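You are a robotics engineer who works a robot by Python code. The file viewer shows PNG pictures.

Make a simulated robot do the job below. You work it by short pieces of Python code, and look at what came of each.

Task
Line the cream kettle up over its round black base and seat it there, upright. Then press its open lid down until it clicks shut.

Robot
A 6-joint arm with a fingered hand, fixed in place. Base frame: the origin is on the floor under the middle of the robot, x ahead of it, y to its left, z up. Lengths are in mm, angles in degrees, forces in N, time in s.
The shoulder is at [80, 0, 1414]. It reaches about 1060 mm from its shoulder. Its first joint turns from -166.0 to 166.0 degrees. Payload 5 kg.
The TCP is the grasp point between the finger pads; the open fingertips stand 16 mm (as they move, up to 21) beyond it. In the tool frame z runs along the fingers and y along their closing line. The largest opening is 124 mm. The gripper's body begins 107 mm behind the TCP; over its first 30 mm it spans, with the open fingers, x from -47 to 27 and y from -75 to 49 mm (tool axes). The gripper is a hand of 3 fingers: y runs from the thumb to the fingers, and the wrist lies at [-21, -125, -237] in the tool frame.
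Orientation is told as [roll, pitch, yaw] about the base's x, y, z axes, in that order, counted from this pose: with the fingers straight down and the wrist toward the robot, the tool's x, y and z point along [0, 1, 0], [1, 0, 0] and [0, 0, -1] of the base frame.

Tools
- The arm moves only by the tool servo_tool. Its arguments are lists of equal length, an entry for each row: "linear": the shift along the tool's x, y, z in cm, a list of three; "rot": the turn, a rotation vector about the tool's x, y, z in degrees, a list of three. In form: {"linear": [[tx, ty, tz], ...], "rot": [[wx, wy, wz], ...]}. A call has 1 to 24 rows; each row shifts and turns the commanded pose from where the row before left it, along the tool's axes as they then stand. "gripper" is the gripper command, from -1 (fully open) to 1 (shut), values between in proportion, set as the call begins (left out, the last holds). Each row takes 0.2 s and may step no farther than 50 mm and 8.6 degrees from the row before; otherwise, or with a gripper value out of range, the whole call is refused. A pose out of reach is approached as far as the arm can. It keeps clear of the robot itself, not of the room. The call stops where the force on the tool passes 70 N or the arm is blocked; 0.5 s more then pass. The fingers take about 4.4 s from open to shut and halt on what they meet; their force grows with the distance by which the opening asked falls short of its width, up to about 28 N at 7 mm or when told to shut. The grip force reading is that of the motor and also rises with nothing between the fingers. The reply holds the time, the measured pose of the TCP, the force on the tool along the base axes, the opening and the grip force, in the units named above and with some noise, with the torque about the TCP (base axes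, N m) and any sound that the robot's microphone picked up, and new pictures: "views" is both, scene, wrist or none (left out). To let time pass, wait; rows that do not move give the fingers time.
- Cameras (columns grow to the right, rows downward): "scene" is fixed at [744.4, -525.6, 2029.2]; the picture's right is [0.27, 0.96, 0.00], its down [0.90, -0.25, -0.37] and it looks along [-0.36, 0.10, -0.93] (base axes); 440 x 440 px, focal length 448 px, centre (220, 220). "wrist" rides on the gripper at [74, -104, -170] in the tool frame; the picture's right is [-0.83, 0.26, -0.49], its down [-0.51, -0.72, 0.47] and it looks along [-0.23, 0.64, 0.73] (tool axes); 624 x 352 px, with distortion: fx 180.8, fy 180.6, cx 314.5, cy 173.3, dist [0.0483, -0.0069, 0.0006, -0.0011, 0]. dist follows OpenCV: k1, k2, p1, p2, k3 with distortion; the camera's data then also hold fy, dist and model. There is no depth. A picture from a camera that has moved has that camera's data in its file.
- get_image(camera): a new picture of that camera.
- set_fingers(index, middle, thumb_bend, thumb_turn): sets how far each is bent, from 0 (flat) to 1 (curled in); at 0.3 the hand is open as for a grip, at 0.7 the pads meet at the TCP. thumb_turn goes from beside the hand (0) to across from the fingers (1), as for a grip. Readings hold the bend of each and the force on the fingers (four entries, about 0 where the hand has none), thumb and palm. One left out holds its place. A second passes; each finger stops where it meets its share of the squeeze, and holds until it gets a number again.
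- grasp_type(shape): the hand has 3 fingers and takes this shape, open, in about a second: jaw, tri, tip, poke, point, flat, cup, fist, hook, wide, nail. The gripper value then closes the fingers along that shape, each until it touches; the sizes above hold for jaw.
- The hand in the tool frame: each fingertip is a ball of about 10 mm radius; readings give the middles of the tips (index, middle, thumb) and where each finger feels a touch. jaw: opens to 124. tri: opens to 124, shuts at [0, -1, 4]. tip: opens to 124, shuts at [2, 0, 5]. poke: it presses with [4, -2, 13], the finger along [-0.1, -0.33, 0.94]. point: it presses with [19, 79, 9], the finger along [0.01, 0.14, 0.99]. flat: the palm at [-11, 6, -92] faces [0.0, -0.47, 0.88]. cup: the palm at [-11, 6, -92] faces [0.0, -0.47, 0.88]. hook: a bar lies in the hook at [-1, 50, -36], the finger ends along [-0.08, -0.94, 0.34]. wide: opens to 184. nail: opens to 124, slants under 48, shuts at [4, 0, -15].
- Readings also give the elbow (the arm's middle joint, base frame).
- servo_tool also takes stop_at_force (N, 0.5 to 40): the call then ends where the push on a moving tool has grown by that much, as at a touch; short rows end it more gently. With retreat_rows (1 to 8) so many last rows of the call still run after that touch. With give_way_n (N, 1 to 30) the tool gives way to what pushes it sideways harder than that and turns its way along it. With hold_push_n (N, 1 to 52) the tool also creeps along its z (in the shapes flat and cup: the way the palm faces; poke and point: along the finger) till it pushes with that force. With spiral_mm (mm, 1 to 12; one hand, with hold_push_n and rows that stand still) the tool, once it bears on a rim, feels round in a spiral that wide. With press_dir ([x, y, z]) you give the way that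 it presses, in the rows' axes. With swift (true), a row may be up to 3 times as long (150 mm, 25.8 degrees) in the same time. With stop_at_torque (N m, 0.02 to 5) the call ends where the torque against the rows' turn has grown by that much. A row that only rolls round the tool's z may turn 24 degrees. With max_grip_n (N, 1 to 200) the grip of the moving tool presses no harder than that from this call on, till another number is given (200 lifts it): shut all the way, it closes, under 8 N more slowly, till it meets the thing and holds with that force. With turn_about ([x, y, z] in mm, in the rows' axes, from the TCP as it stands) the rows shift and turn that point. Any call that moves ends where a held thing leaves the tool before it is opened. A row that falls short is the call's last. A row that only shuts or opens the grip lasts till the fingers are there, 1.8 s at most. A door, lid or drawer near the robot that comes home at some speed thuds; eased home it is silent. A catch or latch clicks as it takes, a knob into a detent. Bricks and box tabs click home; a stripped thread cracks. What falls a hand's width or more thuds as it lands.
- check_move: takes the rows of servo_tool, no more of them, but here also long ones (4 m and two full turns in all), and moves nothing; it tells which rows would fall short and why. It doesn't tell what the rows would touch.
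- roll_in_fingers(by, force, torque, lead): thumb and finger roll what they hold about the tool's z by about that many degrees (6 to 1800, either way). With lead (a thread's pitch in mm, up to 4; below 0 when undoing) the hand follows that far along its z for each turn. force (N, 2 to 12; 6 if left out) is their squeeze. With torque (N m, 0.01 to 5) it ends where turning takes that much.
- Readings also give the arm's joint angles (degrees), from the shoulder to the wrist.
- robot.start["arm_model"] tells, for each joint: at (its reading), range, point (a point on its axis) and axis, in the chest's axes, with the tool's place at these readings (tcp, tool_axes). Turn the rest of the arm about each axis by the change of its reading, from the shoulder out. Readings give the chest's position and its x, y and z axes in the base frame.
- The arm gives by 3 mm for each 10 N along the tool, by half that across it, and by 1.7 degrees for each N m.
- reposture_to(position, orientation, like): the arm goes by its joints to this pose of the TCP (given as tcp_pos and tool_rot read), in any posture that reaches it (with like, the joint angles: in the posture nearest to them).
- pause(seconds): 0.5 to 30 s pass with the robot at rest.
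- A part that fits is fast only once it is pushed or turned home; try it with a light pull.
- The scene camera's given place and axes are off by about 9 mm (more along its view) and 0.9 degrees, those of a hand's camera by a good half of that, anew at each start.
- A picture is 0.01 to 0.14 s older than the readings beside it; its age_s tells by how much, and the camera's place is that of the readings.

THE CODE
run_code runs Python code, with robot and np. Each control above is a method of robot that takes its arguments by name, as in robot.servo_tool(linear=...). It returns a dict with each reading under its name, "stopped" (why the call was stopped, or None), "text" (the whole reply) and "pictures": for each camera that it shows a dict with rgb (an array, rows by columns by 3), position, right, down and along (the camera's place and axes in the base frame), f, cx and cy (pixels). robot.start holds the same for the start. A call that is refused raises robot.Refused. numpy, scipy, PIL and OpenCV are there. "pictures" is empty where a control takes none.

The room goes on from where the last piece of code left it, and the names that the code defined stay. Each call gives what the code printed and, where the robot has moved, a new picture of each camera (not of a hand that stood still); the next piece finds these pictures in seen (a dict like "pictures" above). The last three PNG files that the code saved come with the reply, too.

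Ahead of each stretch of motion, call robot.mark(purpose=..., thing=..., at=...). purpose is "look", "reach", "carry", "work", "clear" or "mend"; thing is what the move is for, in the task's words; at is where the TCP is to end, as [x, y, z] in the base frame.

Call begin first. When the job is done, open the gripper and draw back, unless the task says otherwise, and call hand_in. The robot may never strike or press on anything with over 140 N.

Request:
begin()

```text
The code runs in /workdir/runs/start0.
t: 0.0
tcp_pos: [742.0, -236.0, 1288.2]
tool_rot: [0.0, 0.0, 0.0]
contact_force: [0.6, -0.3, 0.2]
ft_torque: [-0.01, -0.03, -0.03]
opening: 123.8
finger_force: 0.0
shape: jaw
bend: [0.3, 0.3, 0.3, 0.97]
finger forces: [0.0, 0.0, 0.0, 0.0, 0.0, 0.0]
fingertips: [[9.1, 70.4, 3.8], [-15.5, 71.3, 5.2], [-0.1, -72.4, 1.7]]
joint angles: [25.5, 58.3, 0.0, 91.0, 16.5, -114.1, -14.0]
elbow: [416.4, -162.2, 1233.2]
chest position: [-0.7, -1.0, 1414.0]
chest axes: [[1.0, 0.0, 0.0], [0.0, 1.0, 0.0], [0.0, 0.0, 1.0]]
at 0 s; pictures: scene, wrist
```

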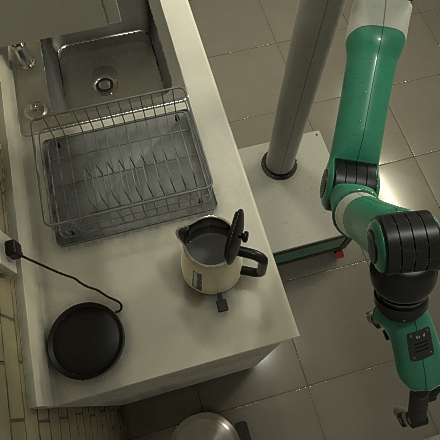

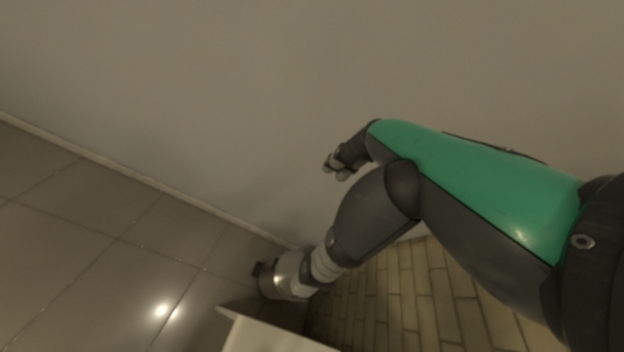

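```python
from PIL import Image
import json
s=robot.start
print(s.keys())
for k,v in s.items():
    if k not in('pictures',): print(k, v)
for c,p in s['pictures'].items():
    print(c,{k:v for k,v in p.items() if k!='rgb'})
im=Image.fromarray(s['pictures']['scene']['rgb'])
im.resize((1320,1320),Image.LANCZOS).save('scene.png')
im.crop((160,190,290,320)).resize((1040,1040),Image.LANCZOS).save('kettle.png')
```

```text
dict_keys(['stopped', 'text', 't', 'tcp_pos', 'tool_rot', 'contact_force', 'ft_torque', 'opening', 'finger_force', 'shape', 'bend', 'finger forces', 'fingertips', 'joint angles', 'elbow', 'chest position', 'chest axes', 'pictures', 'arm_model'])
stopped None
text t: 0.0
tcp_pos: [742.0, -236.0, 1288.2]
tool_rot: [0.0, 0.0, 0.0]
contact_force: [0.6, -0.3, 0.2]
ft_torque: [-0.01, -0.03, -0.03]
opening: 123.8
finger_force: 0.0
shape: jaw
bend: [0.3, 0.3, 0.3, 0.97]
finger forces: [0.0, 0.0, 0.0, 0.0, 0.0, 0.0]
fingertips: [[9.1, 70.4, 3.8], [-15.5, 71.3, 5.2], [-0.1, -72.4, 1.7]]
joint angles: [25.5, 58.3, 0.0, 91.0, 16.5, -114.1, -14.0]
elbow: [416.4, -162.2, 1233.2]
chest position: [-0.7, -1.0, 1414.0]
chest axes: [[1.0, 0.0, 0.0], [0.0, 1.0, 0.0], [0.0, 0.0, 1.0]]
t 0.0
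tcp_pos [742.0, -236.0, 1288.2]
tool_rot [0.0, 0.0, 0.0]
contact_force [0.6, -0.3, 0.2]
ft_torque [-0.01, -0.03, -0.03]
opening 123.8
finger_force 0.0
shape jaw
bend [0.3, 0.3, 0.3, 0.97]
finger forces [0.0, 0.0, 0.0, 0.0, 0.0, 0.0]
fingertips [[9.1, 70.4, 3.8], [-15.5, 71.3, 5.2], [-0.1, -72.4, 1.7]]
joint angles [25.5, 58.3, 0.0, 91.0, 16.5, -114.1, -14.0]
elbow [416.4, -162.2, 1233.2]
chest position [-0.7, -1.0, 1414.0]
chest axes [[1.0, 0.0, 0.0], [0.0, 1.0, 0.0], [0.0, 0.0, 1.0]]
arm_model {'at': [25.54, 58.25, 0.0, 91.01, 16.52, -114.13, -13.97], 'range': [[-164.0, 164.0], [-66.0, 124.0], [0.0, 0.0], [2.0, 147.0], [-164.0, 164.0], [-115.0, 55.0], [-172.0, 172.0]], 'point': [[79.9, 0.1, 106.9], [80.0, 0.1, 0.2], [175.5, -45.6, -65.3], [417.2, -161.1, -184.5], [502.2, -201.7, -103.5], [617.6, -256.9, 111.6], [659.7, -256.9, 55.7]], 'axis': [[0.0, 0.0, -1.0], [-0.4312, -0.9023, 0.0], [0.0, 0.0, 0.0], [-0.4312, -0.9023, 0.0], [0.4611, -0.2203, 0.8595], [-0.1929, -0.9704, -0.1453], [0.6019, -0.0001, -0.7986]], 'slides': [False, False, False, False, False, False, False], 'tcp': [742.4, -235.5, -125.9], 'tool_axes': [[0.0001, 1.0, 0.0], [1.0, -0.0001, 0.0], [0.0, 0.0, -1.0]]}
scene {'position': array([ 744.4, -525.6, 2029.2]), 'right': array([0.2675, 0.9636, 0.    ]), 'down': array([ 0.895 , -0.2484, -0.3705]), 'along': array([-0.357 ,  0.0991, -0.9288]), 'f': 448.2, 'cx': 220.0, 'cy': 220.0, 'age_s': 0.085}
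wrist {'position': array([ 638.2, -161. , 1457.5]), 'right': array([ 0.2628, -0.8298,  0.4923]), 'down': array([-0.7214, -0.5078, -0.4709]), 'along': array([ 0.6407, -0.2314, -0.732 ]), 'f': 180.8, 'cx': 314.5, 'cy': 173.3, 'fy': 180.6, 'dist': array([ 0.0483, -0.0069,  0.0006, -0.0011,  0.    ]), 'model': 'radial', 'age_s': 0.022}
at 0 s; pictures: scene.png, kettle.png
```

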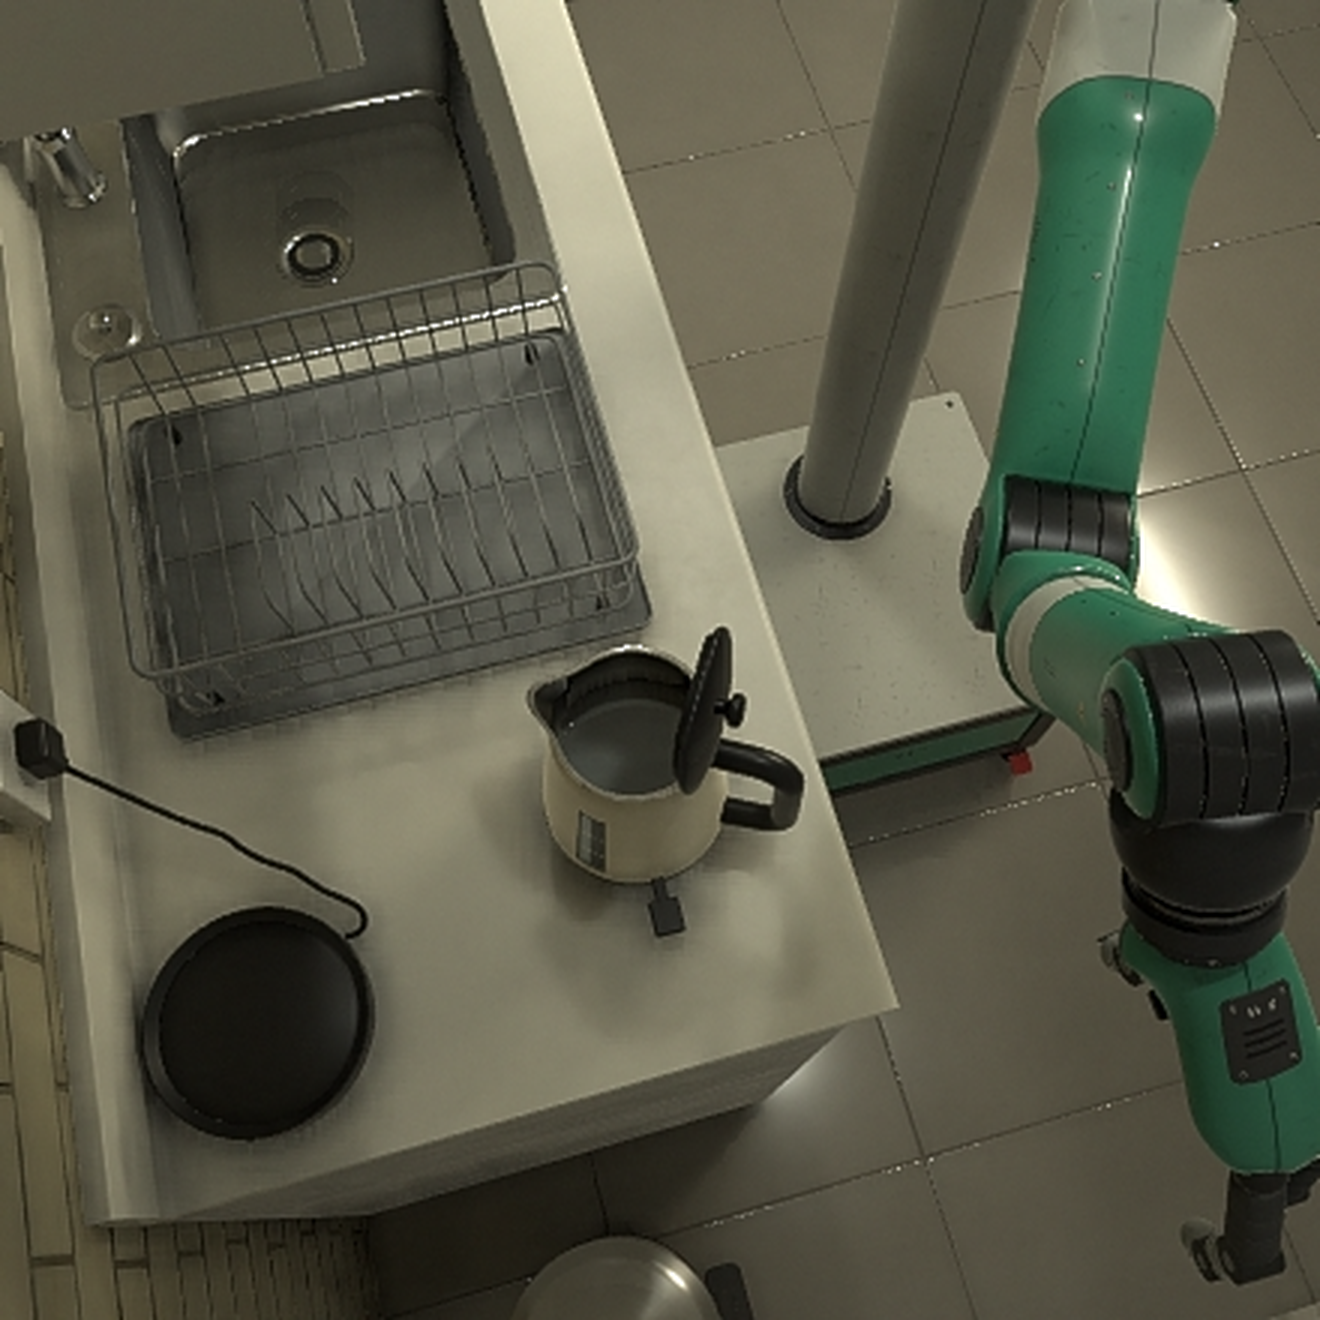

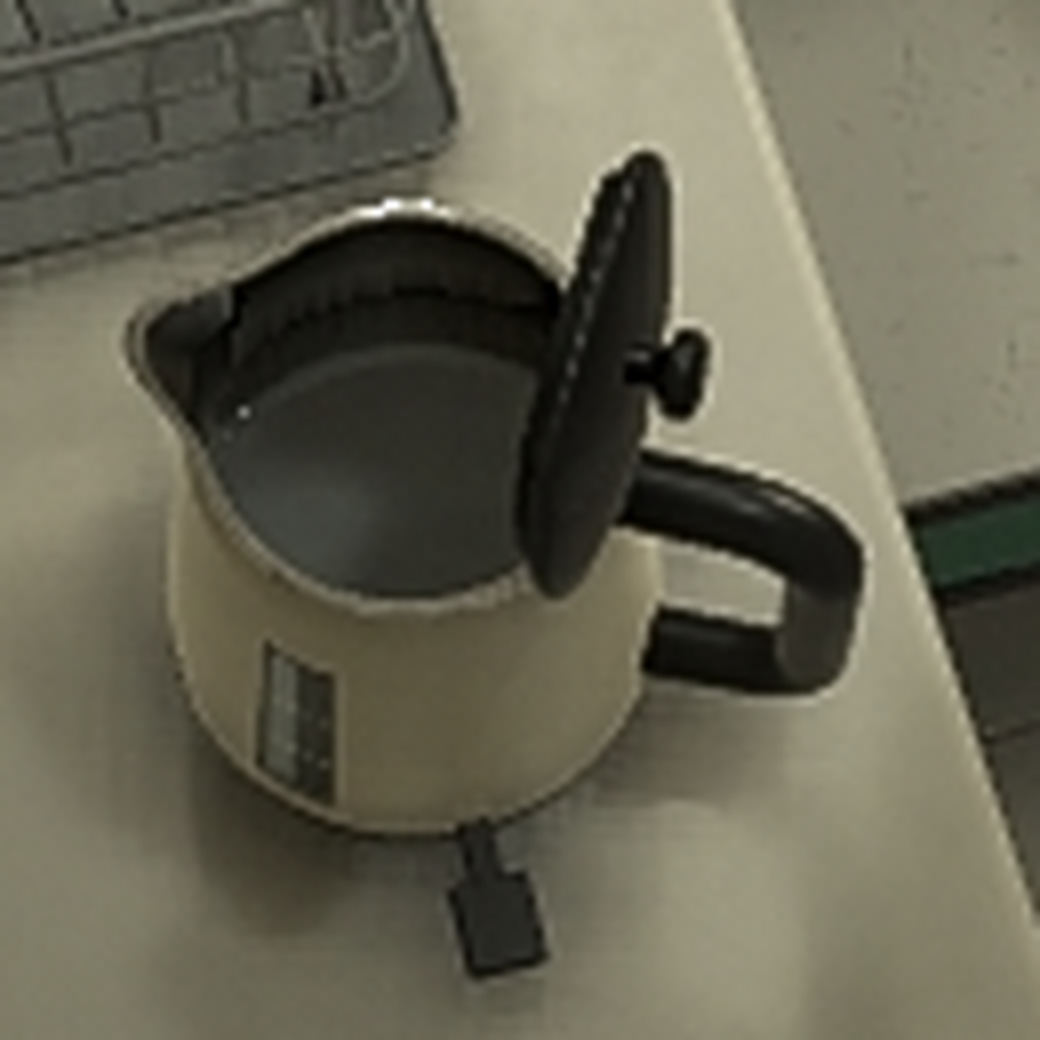

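```python
import cv2
from scipy.spatial.transform import Rotation as Rot
def avg(cam,n=8):
    L=[]
    for i in range(n):
        r=robot.get_image(camera=cam); p=r['pictures'][cam]; L.append(p['rgb'].astype(float))
    p=dict(p); p['rgb']=np.mean(L,0); return p
def ray(p,u,v):
    if 'dist' in p and p.get('dist') is not None:
        K=np.array([[p['f'],0,p['cx']],[0,p.get('fy',p['f']),p['cy']],[0,0,1.]])
        x,y=cv2.undistortPointsIter(np.array([[[u,v]]],float),K,np.array(p['dist'],float),None,None,(3,100,1e-9))[0,0]
    else:
        x=(u-p['cx'])/p['f']; y=(v-p['cy'])/p['f']
    d=x*np.array(p['right'])+y*np.array(p['down'])+np.array(p['along'])
    return np.array(p['position'],float),d/np.linalg.norm(d)
def atz(p,u,v,z):
    o,d=ray(p,u,v); return o+d*(z-o[2])/d[2]
def proj(p,P):
    P=np.atleast_2d(P).astype(float)-p['position']
    c=np.stack([P@p['right'],P@p['down'],P@p['along']],1)
    x=c[:,0]/c[:,2]; y=c[:,1]/c[:,2]
    if p.get('dist') is not None:
        k1,k2,p1,p2,k3=p['dist']; r2=x*x+y*y; f=1+k1*r2+k2*r2**2+k3*r2**3
        x,y=x*f+2*p1*x*y+p2*(r2+2*x*x), y*f+p1*(r2+2*y*y)+2*p2*x*y
    return np.stack([p['cx']+p['f']*x,p['cy']+p.get('fy',p['f'])*y],1)
def tri(*rs):
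    A=np.zeros((3,3));b=np.zeros(3)
    for o,d in rs:
        M=np.eye(3)-np.outer(d,d);A+=M;b+=M@o
    P=np.linalg.solve(A,b)
    return P,[np.linalg.norm(np.cross(P-o,d)) for o,d in rs]
def crop(p,box,sc,name,gamma=1.0,pts=None):
    a=np.clip(255*(np.asarray(p['rgb'],float)/255)**gamma,0,255).astype(np.uint8)
    im=Image.fromarray(a).crop(box); im=im.resize((im.width*sc,im.height*sc),Image.BICUBIC)
    a=np.array(im)
    if pts is not None:
        for col,Q in pts:
            for u,v in Q:
                if abs(u)<3000 and abs(v)<3000: cv2.circle(a,(int((u+.5-box[0])*sc),int((v+.5-box[1])*sc)),1,col,-1)
    Image.fromarray(a).save(name)
S0=avg('scene'); W0=avg('wrist')
crop(S0,(160,190,290,320),8,'kettle.png',0.65)
crop(S0,(30,280,140,390),9,'base.png',0.5)
crop(W0,(150,200,450,352),4,'w.png',0.7)
print(tri(ray(S0,899/3-.5,1008/3-.5),ray(W0,217,307)))
for z in (850,900,950):
    print(z,atz(S0,299,335.5,z),atz(S0,29,407,z),atz(S0,188,0,z),atz(S0,86,340,z+20))
```

```text
(array([ 635.79674718, -255.78861022,  678.62152346]), [np.float64(4.375704243784484), np.float64(4.375704243784471)])
850 [ 653.20816612 -289.67102847  850.        ] [ 638.19076596 -977.49547301  850.        ] [-542.89770807 -285.2732951   850.        ] [ 521.86189571 -813.70613975  870.        ]
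900 [ 657.07484836 -299.67480101  900.        ] [ 642.69421042 -958.33436917  900.        ] [-488.31418924 -295.4635387   900.        ] [ 531.46067523 -801.27920136  920.        ]
950 [ 660.9415306  -309.67857355  950.        ] [ 647.19765487 -939.17326533  950.        ] [-433.73067041 -305.65378229  950.        ] [ 541.05945474 -788.85226296  970.        ]
at 0 s; pictures: kettle.png, base.png, w.png
```

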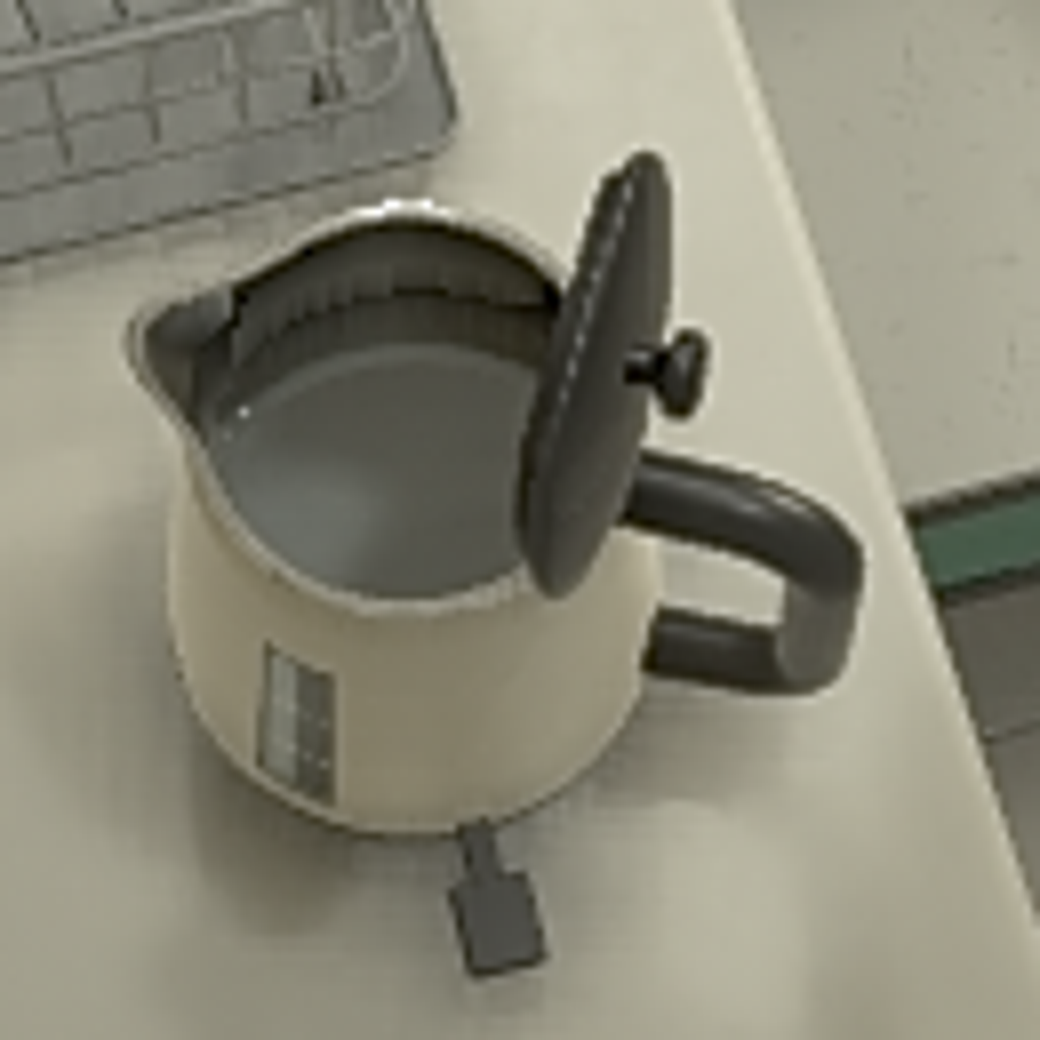

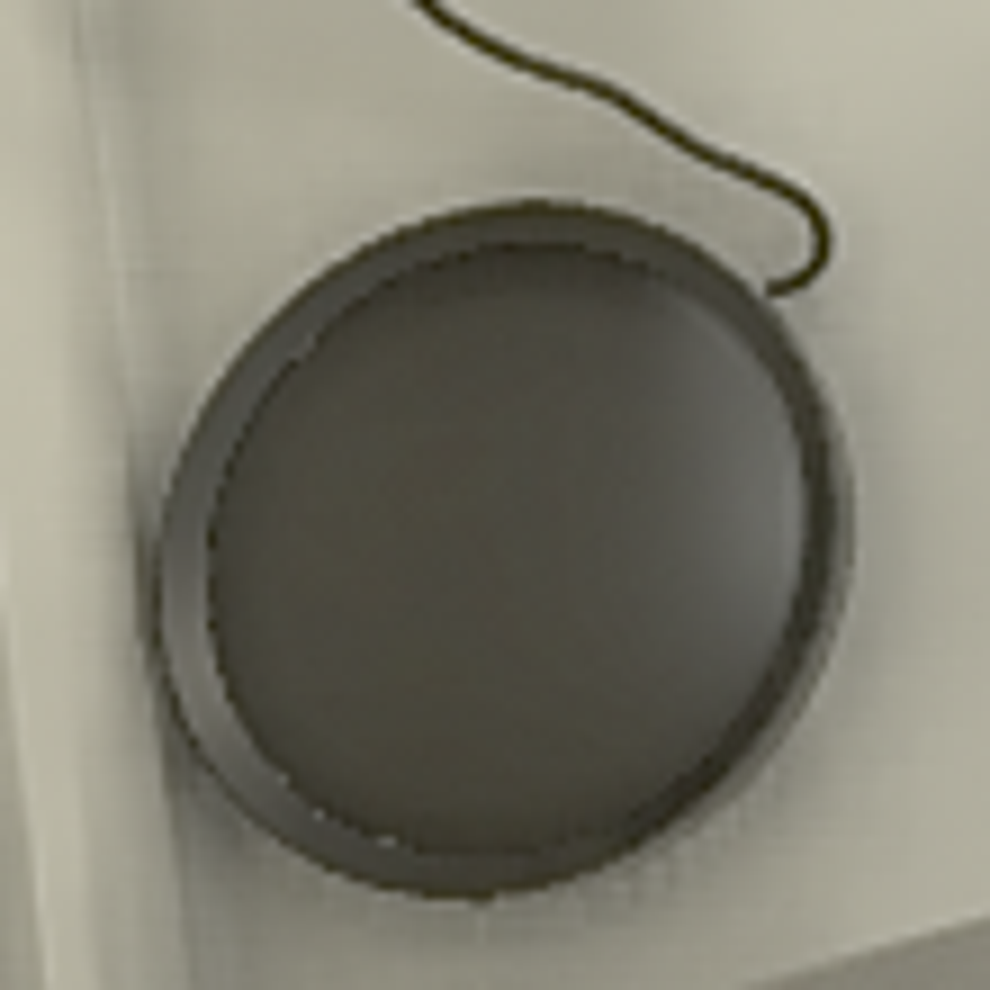

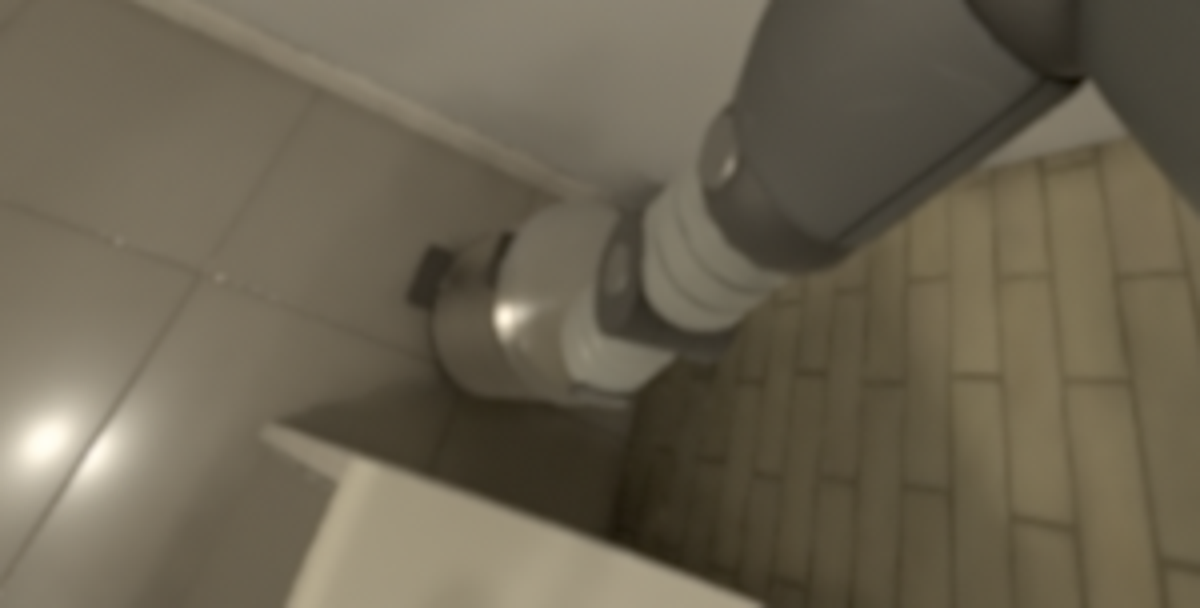

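```python
print(tri(ray(S0,299,335.5),ray(W0,150+362/4-.5,200+459/4-.5)))
print(tri(ray(S0,299,335.5),ray(W0,150+354/4-.5,200+458/4-.5)))
print('cab foot',atz(S0,760/3,1103/3,0),atz(W0,150+262/4,200+430/4,0))
print('column',atz(S0,838/3,495/3,0),atz(S0,838/3,495/3,150))
tips=np.array(s['fingertips']); R0=np.array([[0,1,0],[1,0,0],[0,0,-1.]]).T
P=np.array(s['tcp_pos'])+tips@R0.T
print(proj(S0,P),proj(W0,P))
crop(S0,(350,290,440,440),7,'hand.png',0.6,[((255,0,0),proj(S0,P))])
crop(W0,(200,100,450,352),4,'w.png',0.7,[((255,0,0),proj(W0,P))])
crop(S0,(0,0,440,440),3,'scene.png',0.6)
```

```text
(array([ 643.95478805, -292.50197084,  856.4281218 ]), [np.float64(9.862517420888008), np.float64(9.862517420887945)])
(array([ 643.06299531, -290.1177554 ,  844.52275326]), [np.float64(9.83367867754448), np.float64(9.83367867754417)])
cab foot [ 662.84804382 -353.88774582    0.        ] [ 621.64062355 -333.68727787    0.        ]
column [-246.65086001   65.11358378    0.        ] [-173.39163026   21.44758852  150.        ]
[[416.75493606 388.84689231]
 [402.04977806 393.99126804]
 [375.74453724 301.98367512]] [[325.37083235 165.68545294]
 [338.9121572  174.55637903]
 [299.0384911  281.76143134]]
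at 0 s; pictures: hand.png, w.png, scene.png
```

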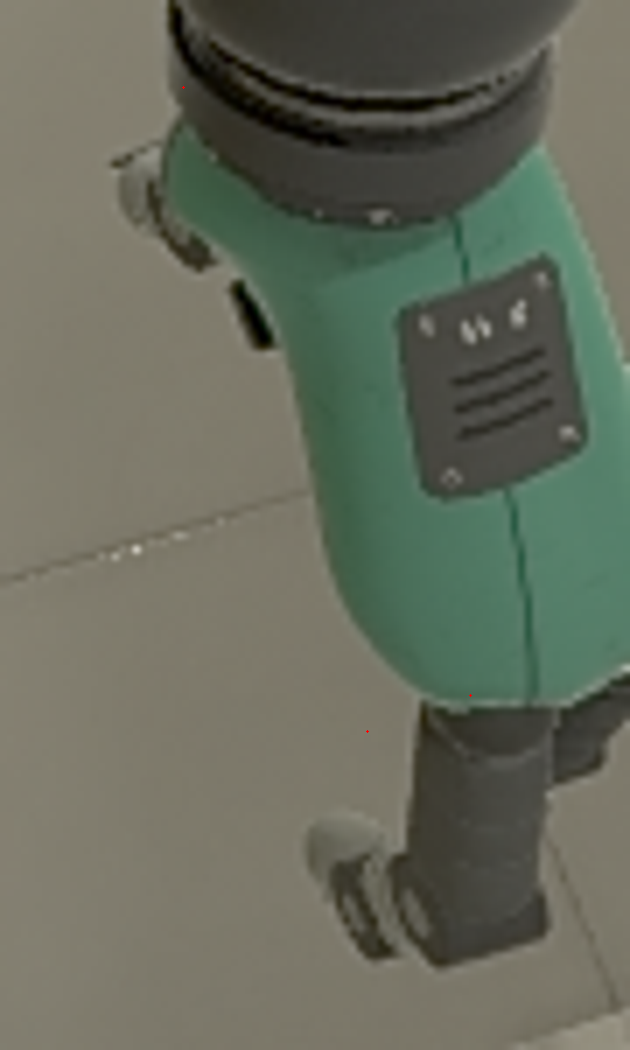

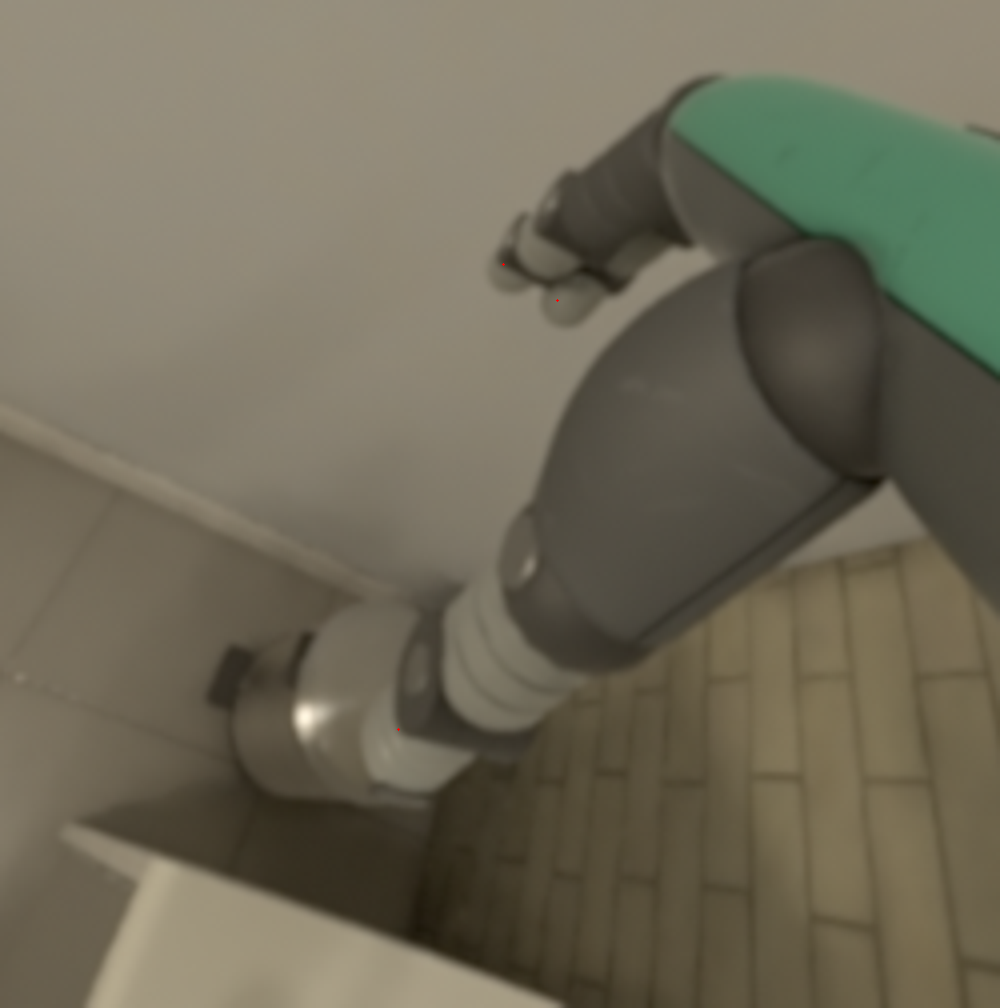

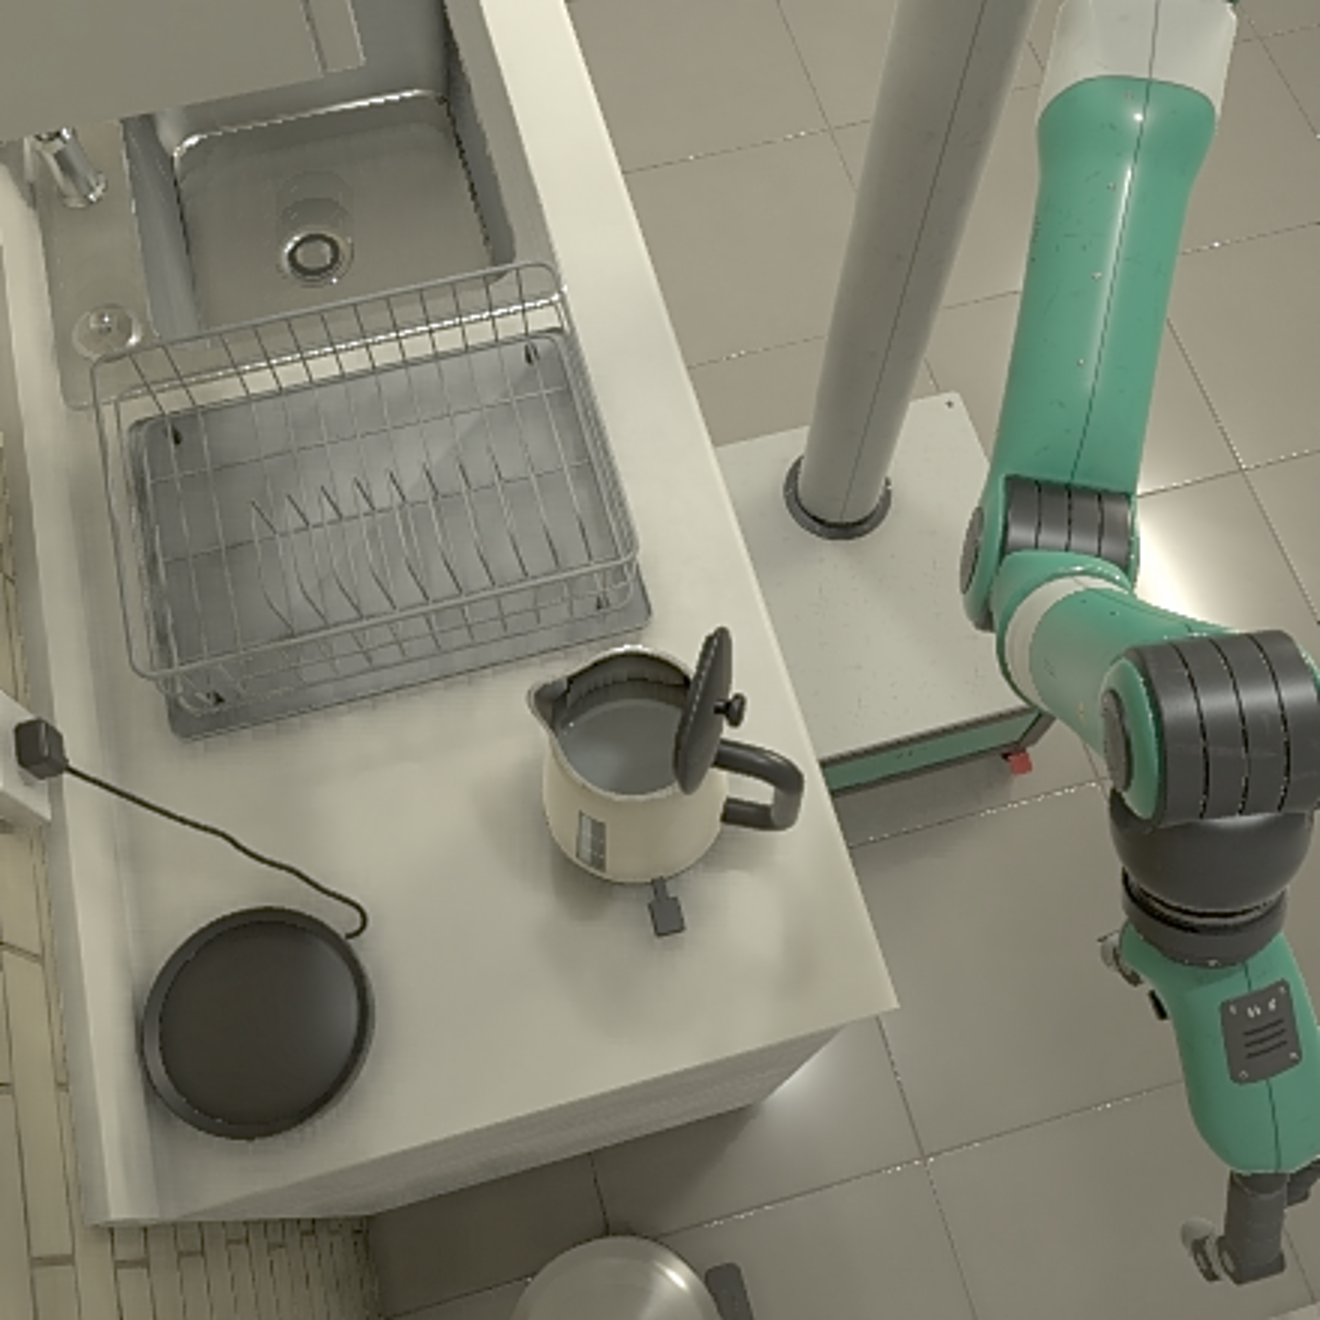

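```python
from scipy.ndimage import map_coordinates, gaussian_filter
from scipy.optimize import least_squares
def gray(p): return np.asarray(p['rgb'],float).mean(2)
def trace(p,a,b,kind,w=3,n=None):
    g=gaussian_filter(gray(p),0.6); a=np.array(a,float);b=np.array(b,float)
    L=np.linalg.norm(b-a); t=(b-a)/L; nn=np.array([-t[1],t[0]]); out=[]
    ss=np.arange(-w,w+.01,.1)
    for l in np.linspace(0,L,n or max(4,int(L/4))):
        c=a+t*l
        pr=np.mean([map_coordinates(g,((c+t*k)[None]+ss[:,None]*nn)[:,::-1].T,order=3,mode='nearest') for k in(-1.5,-.5,.5,1.5)],0)
        if kind=='edge': sc=np.abs(np.gradient(pr))
        else: sc=np.abs(pr-np.linspace(pr[0],pr[-1],len(pr)))
        out.append(c+nn*ss[np.argmax(sc)])
    out=np.array(out)
    return out
f3=lambda *a:(np.array(a)/3-.5)
LS=[('y',f3(632,173),f3(860,124),'line'),('y',f3(700,364),f3(820,338),'line'),('y',f3(1192,249),f3(1312,223),'line'),
('y',f3(1150,491),f3(1312,452),'line'),('y',f3(862,843),f3(1100,782),'line'),('y',f3(790,1200),f3(1170,1088),'line'),
('x',f3(781,6),f3(852,180),'line'),('x',f3(882,1030),f3(972,1310),'line'),('x',f3(1172,328),f3(1312,605),'line'),
('x',f3(570,8),f3(750,570),'edge'),('x',f3(760,600),f3(893,995),'edge'),('y',f3(885,1012),f3(200,1205),'edge')]
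TS=[(d,trace(S0,a,b,k)) for d,a,b,k in LS]
crop(S0,(0,0,440,440),3,'scene.png',0.6,[((255,0,0),t) for d,t in TS])
crop(W0,(0,0,624,352),2,'w.png',0.7)
```

```text
at 0 s; pictures: scene.png, w.png
```

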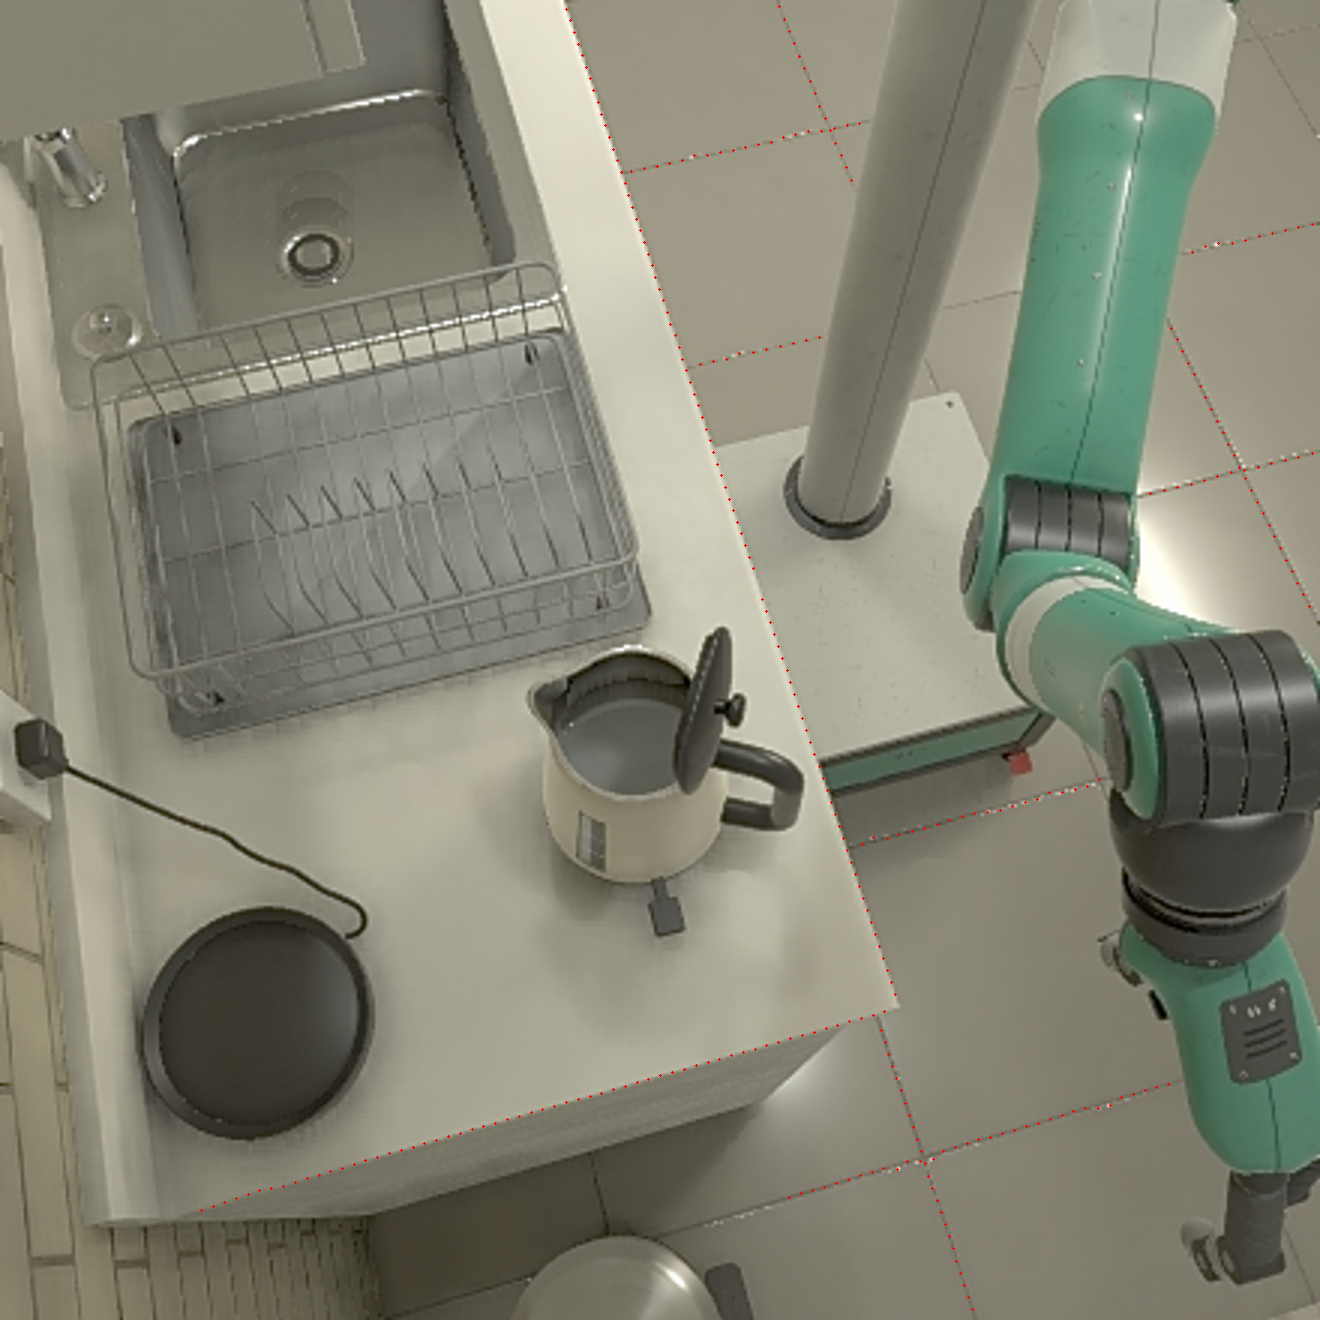

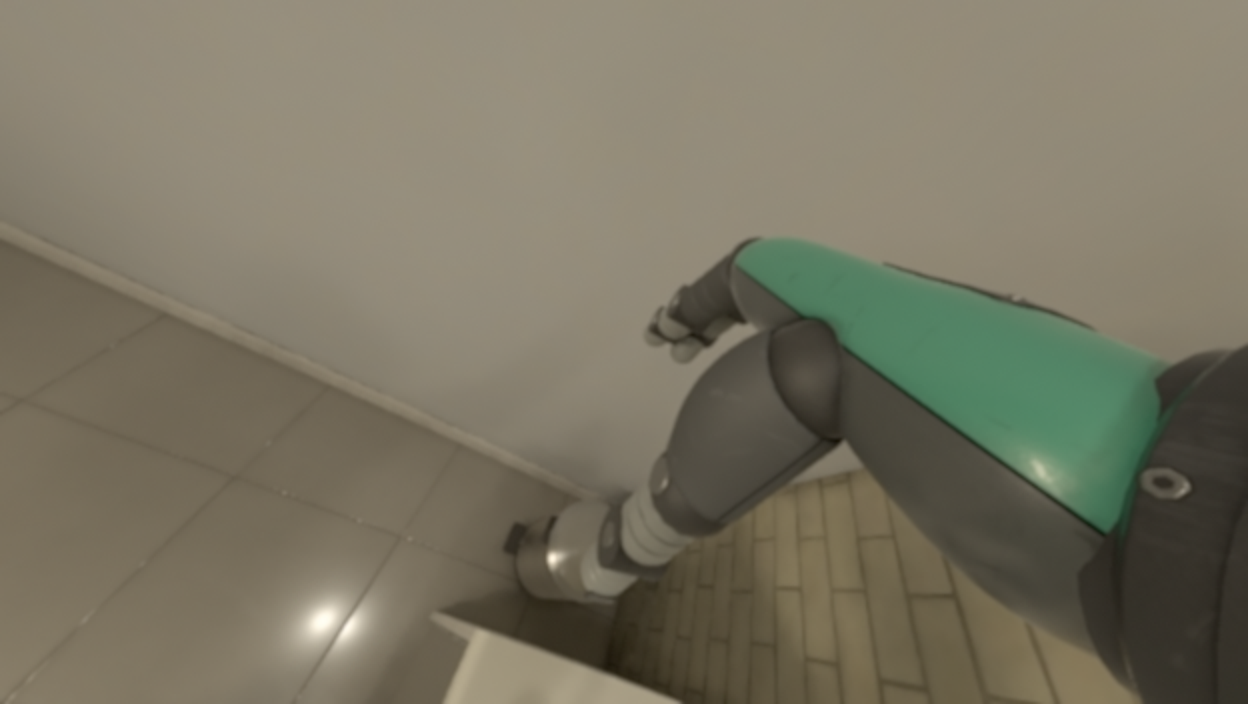

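```python
f2=lambda *a:(np.array(a)/2-.5)
LW=[('y',f2(35,406),f2(225,472),'line'),('y',f2(245,480),f2(495,567),'line'),('x',f2(395,548),f2(302,690),'line'),('x',f2(452,454),f2(410,526),'line'),
('x',f2(320,396),f2(12,697),'line'),('x',f2(155,320),f2(30,394),'line'),('y',f2(490,632),f2(670,698),'edge'),('x',f2(472,638),f2(446,698),'edge'),('y',f2(10,243),f2(540,481),'edge')]
TW=[(d,trace(W0,a,b,k,w=2.5)) for d,a,b,k in LW]
for d,t in TW: print(d,atz(W0,*t[0],0).round(),atz(W0,*t[-1],0).round())
for d,t in TS: print(d,atz(S0,*t[0],0).round(),atz(S0,*t[-1],0).round())
def camR(p): return np.stack([p['right'],p['down'],p['along']],1)
def adj(p,c):  # c: rotvec(deg) and shift in camera axes
    R=camR(p); q=dict(p); q['position']=np.array(p['position'])+R@c[3:6]
    R=R@Rot.from_rotvec(np.radians(c[:3])).as_matrix()
    q['right'],q['down'],q['along']=R.T; return q
def nrm(p,uv):
    uv=np.atleast_2d(uv).astype(float)
    if p.get('dist') is not None:
        K=np.array([[p['f'],0,p['cx']],[0,p.get('fy',p['f']),p['cy']],[0,0,1.]])
        xy=cv2.undistortPointsIter(uv[:,None],K,np.array(p['dist'],float),None,None,(3,100,1e-9))[:,0]
    else: xy=(uv-[p['cx'],p['cy']])/p['f']
    return np.c_[xy,np.ones(len(xy))]
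def lres(p,uv,P,D):
    n=np.cross(P-p['position'],D); n=camR(p).T@n; n/=np.linalg.norm(n[:2]); return nrm(p,uv)@n*p['f']
IS=[-3,-2,-2,-1,0,1,0,0,1,'c','c','c']; IW=[2,2,0,0,1,2,'c','c','w']
Ptips=P.copy()
def res0(x):
    S=adj(S0,x[:6]);W=adj(W0,x[6:12]); yaw,T,x0,y0,cx,cy,cz,wx=x[12:20]
    ex=np.array([np.cos(np.radians(yaw)),np.sin(np.radians(yaw)),0]);ey=np.array([-ex[1],ex[0],0]);r=[]
    for p,TT,II in((S,TS,IS),(W,TW,IW)):
        for (d,t),i in zip(TT,II):
            if i=='c': Pp=np.array([cx,cy,cz])
            elif i=='w': Pp=ex*wx
            else: Pp=ex*(x0+i*T) if d=='y' else ey*(y0+i*T)
            r.append(lres(p,t,Pp,ey if d=='y' else ex)/0.8)
    r.append((proj(S,Ptips[1:])-[[398.8,411],[372.3,317.3]]).ravel()/1.0)
    r.append((proj(W,Ptips)-[[327.5,166.5],[341,174.8],[300.5,287]]).ravel()/np.array([1,1,1,1,3,3]))
    r.append(x[:3]/.9);r.append(x[3:6]/np.array([9,9,14]));r.append(x[6:9]/.5);r.append(x[9:12]/5)
    return np.concatenate(r)
x=np.r_[np.zeros(12),0,600,200,-200,650,-290,860,1900]
o=least_squares(res0,x,loss='soft_l1'); np.set_printoptions(precision=2,suppress=True,linewidth=160)
print(o.x,np.sqrt(np.mean(o.fun**2)),o.fun[-22:]); print(np.sqrt(np.diag(np.linalg.inv(o.jac.T@o.jac))))
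X0=o.x
```

```text
y [765. 739.   0.] [765. 339.   0.]
y [765. 291.   0.] [ 781. -443.    0.]
x [ 738. -137.    0.] [ 427. -138.    0.]
x [1039. -137.    0.] [ 801. -137.    0.]
x [1038.  314.    0.] [326. 308.   0.]
x [1047.  764.    0.] [780. 763.   0.]
y [ 630. -513.    0.] [  631. -1196.     0.]
x [ 605. -469.    0.] [ 478. -470.    0.]
y [1081. 1123.   -0.] [1088. -463.    0.]
y [-1017.   -95.    -0.] [-1013.   360.     0.]
y [-565.  -91.    0.] [-564.  133.    0.]
y [-557.  855.    0.] [-558. 1097.    0.]
y [-109.  579.    0.] [-108.  881.    0.]
y [340. -92.   0.] [340. 300.   0.]
y [ 792. -353.    0.] [794. 221.  -0.]
x [-1342.   301.    -0.] [-885.  300.    0.]
x [ 611. -154.    0.] [ 994. -155.    0.]
x [-413.  749.    0.] [156. 749.   0.]
x [-1450.  -115.     0.] [-155. -117.    0.]
x [ -98. -118.    0.] [ 567. -118.    0.]
y [ 586. -141.    0.] [  588. -1149.     0.]
[  -3.    -22.08    0.58  302.39  -45.86   13.08   15.75   16.23    0.02  -80.1   129.31 -169.18    4.52  459.53  226.68 -362.64  643.07 -447.95  897.75
 1563.08] 19.777278337838325 [-11.61   0.24  -0.34  -6.02 -25.15  -0.33 -31.52  -2.74  -0.58 -27.16  -3.33 -24.54   0.65  33.6   -5.1    0.93  31.5   32.46   0.04 -16.02  25.86 -33.84]
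[ 0.39  0.43  0.75  5.54 11.24 19.8   0.95  0.86  0.42 13.84 18.5  32.98  0.79  5.31 12.27 12.42  7.84 10.93 38.76 14.3 ]
at 0 s; pictures: none, as the robot has not moved
```

```python
IS=[-3,-2,-2,-1,0,1,1,0,2,'c','c','c']; IW=[1,1,0,0,1,2,'c','c','w']
x=np.r_[np.zeros(12),0,450,330,-140,650,-290,860,1085]
o=least_squares(res0,x,loss='soft_l1')
print(o.x,np.sqrt(np.mean(o.fun**2)),o.fun[-22:]); print(np.sqrt(np.diag(np.linalg.inv(o.jac.T@o.jac))))
X0=o.x
```

```text
[   0.02    0.1    -0.42    8.4   -17.66   17.24    0.1     0.02    0.12   -2.83   -0.95    0.31    0.27  450.31  321.12 -136.53  635.96 -278.47  881.94
 1089.72] 0.4305342637551401 [ 0.07  0.46  0.42 -1.26 -0.18  0.14 -0.16  0.67  0.62 -1.15  0.02  0.11 -0.46  0.93 -1.96  1.23  0.2   0.05  0.24 -0.57 -0.19  0.06]
[0.14 0.18 0.36 2.6  3.51 4.36 0.22 0.24 0.29 1.46 1.52 2.71 0.39 1.16 4.01 6.18 1.61 1.6  3.59 3.62]
at 0 s; pictures: none, as the robot has not moved
```

```python
S=adj(S0,X0[:6])
kc=lambda L:np.array(L)/8+[160-.5,190-.5]
bc=lambda L:np.array(L)/9+[30-.5,280-.5]
def circ(p,uv,z):
    Q=np.array([atz(p,u,v,z) for u,v in uv])[:,:2]
    o=least_squares(lambda c:np.linalg.norm(Q-c[:2],axis=1)-c[2],np.r_[Q.mean(0),70]); return o.x,np.std(o.fun).round(2)
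bot=kc([(200,712),(250,770),(320,815),(400,833),(500,815),(570,770),(625,705)])
rim=kc([(400,203),(480,220),(545,262),(330,220),(270,262),(205,490),(250,555),(310,598),(390,615),(470,607),(520,590)])
for z in(880,890): print('bot',z,circ(S,bot,z))
for z in(1000,1020,1040,1060): print('rim',z,circ(S,rim,z))
bo=bc([(540,200),(400,230),(270,330),(190,450),(160,580),(180,720),(260,830),(370,885),(480,897),(620,860),(740,765),(815,640),(838,510),(810,370),(740,275),(650,220)])
bi=bc([(540,243),(420,265),(300,355),(230,470),(210,580),(230,700),(320,815),(390,843),(490,855),(610,825),(710,745),(785,620),(803,510),(780,390),(720,305),(640,260)])
for z in(890,900,910): print('base',z,circ(S,bo,z),circ(S,bi,z))
for nm,pt in dict(spout=(128,335),htop0=(635,487),htop1=(790,535),hcorner=(825,570),hlow=(815,655),hbot0=(655,638),lever=(497,920),knob=(688,373),lidtop=(648,155),lidnear=(552,597)).items():
    print(nm,[atz(S,*kc(pt),z).round() for z in(900,930,1010,1040,1100,1150)])
```

```text
bot 880 (array([ 400.67, -443.32,   78.73]), np.float64(0.4))
bot 890 (array([ 403.52, -443.91,   78.04]), np.float64(0.39))
rim 1000 (array([ 378.15, -437.14,   64.96]), np.float64(1.02))
rim 1020 (array([ 384.94, -438.6 ,   63.69]), np.float64(1.0))
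rim 1040 (array([ 391.74, -440.06,   62.42]), np.float64(0.98))
rim 1060 (array([ 398.54, -441.51,   61.14]), np.float64(0.96))
base 890 (array([ 508.8 , -790.18,   92.07]), np.float64(0.82)) (array([ 509.5 , -788.48,   81.01]), np.float64(0.75))
base 900 (array([ 510.71, -787.71,   91.25]), np.float64(0.81)) (array([ 511.4 , -786.03,   80.29]), np.float64(0.75))
base 910 (array([ 512.62, -785.24,   90.44]), np.float64(0.8)) (array([ 513.31, -783.57,   79.57]), np.float64(0.74))
spout [array([ 295., -513.,  900.]), array([ 307., -513.,  930.]), array([ 337., -513., 1010.]), array([ 349., -513., 1040.]), array([ 372., -512., 1100.]), array([ 391., -512., 1150.])]
htop0 [array([ 390., -364.,  900.]), array([ 399., -368.,  930.]), array([ 423., -379., 1010.]), array([ 432., -383., 1040.]), array([ 450., -391., 1100.]), array([ 465., -397., 1150.])]
htop1 [array([ 419., -320.,  900.]), array([ 427., -325.,  930.]), array([ 449., -339., 1010.]), array([ 457., -344., 1040.]), array([ 473., -354., 1100.]), array([ 487., -363., 1150.])]
hcorner [array([ 433., -313.,  900.]), array([ 441., -318.,  930.]), array([ 462., -332., 1010.]), array([ 470., -338., 1040.]), array([ 485., -348., 1100.]), array([ 498., -357., 1150.])]
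hlow [array([ 459., -324.,  900.]), array([ 467., -329.,  930.]), array([ 486., -343., 1010.]), array([ 493., -348., 1040.]), array([ 507., -358., 1100.]), array([ 519., -366., 1150.])]
hbot0 [array([ 441., -372.,  900.]), array([ 448., -376.,  930.]), array([ 469., -386., 1010.]), array([ 476., -390., 1040.]), array([ 491., -397., 1100.]), array([ 504., -403., 1150.])]
lever [array([ 515., -445.,  900.]), array([ 521., -447.,  930.]), array([ 536., -452., 1010.]), array([ 541., -454., 1040.]), array([ 553., -457., 1100.]), array([ 562., -460., 1150.])]
knob [array([ 356., -337.,  900.]), array([ 366., -341.,  930.]), array([ 393., -354., 1010.]), array([ 402., -358., 1040.]), array([ 422., -368., 1100.]), array([ 439., -376., 1150.])]
lidtop [array([ 277., -327.,  900.]), array([ 289., -332.,  930.]), array([ 321., -346., 1010.]), array([ 333., -350., 1040.]), array([ 357., -360., 1100.]), array([ 377., -369., 1150.])]
lidnear [array([ 419., -401.,  900.]), array([ 427., -404.,  930.]), array([ 449., -412., 1010.]), array([ 457., -415., 1040.]), array([ 473., -420., 1100.]), array([ 487., -425., 1150.])]
at 0 s; pictures: none, as the robot has not moved
```

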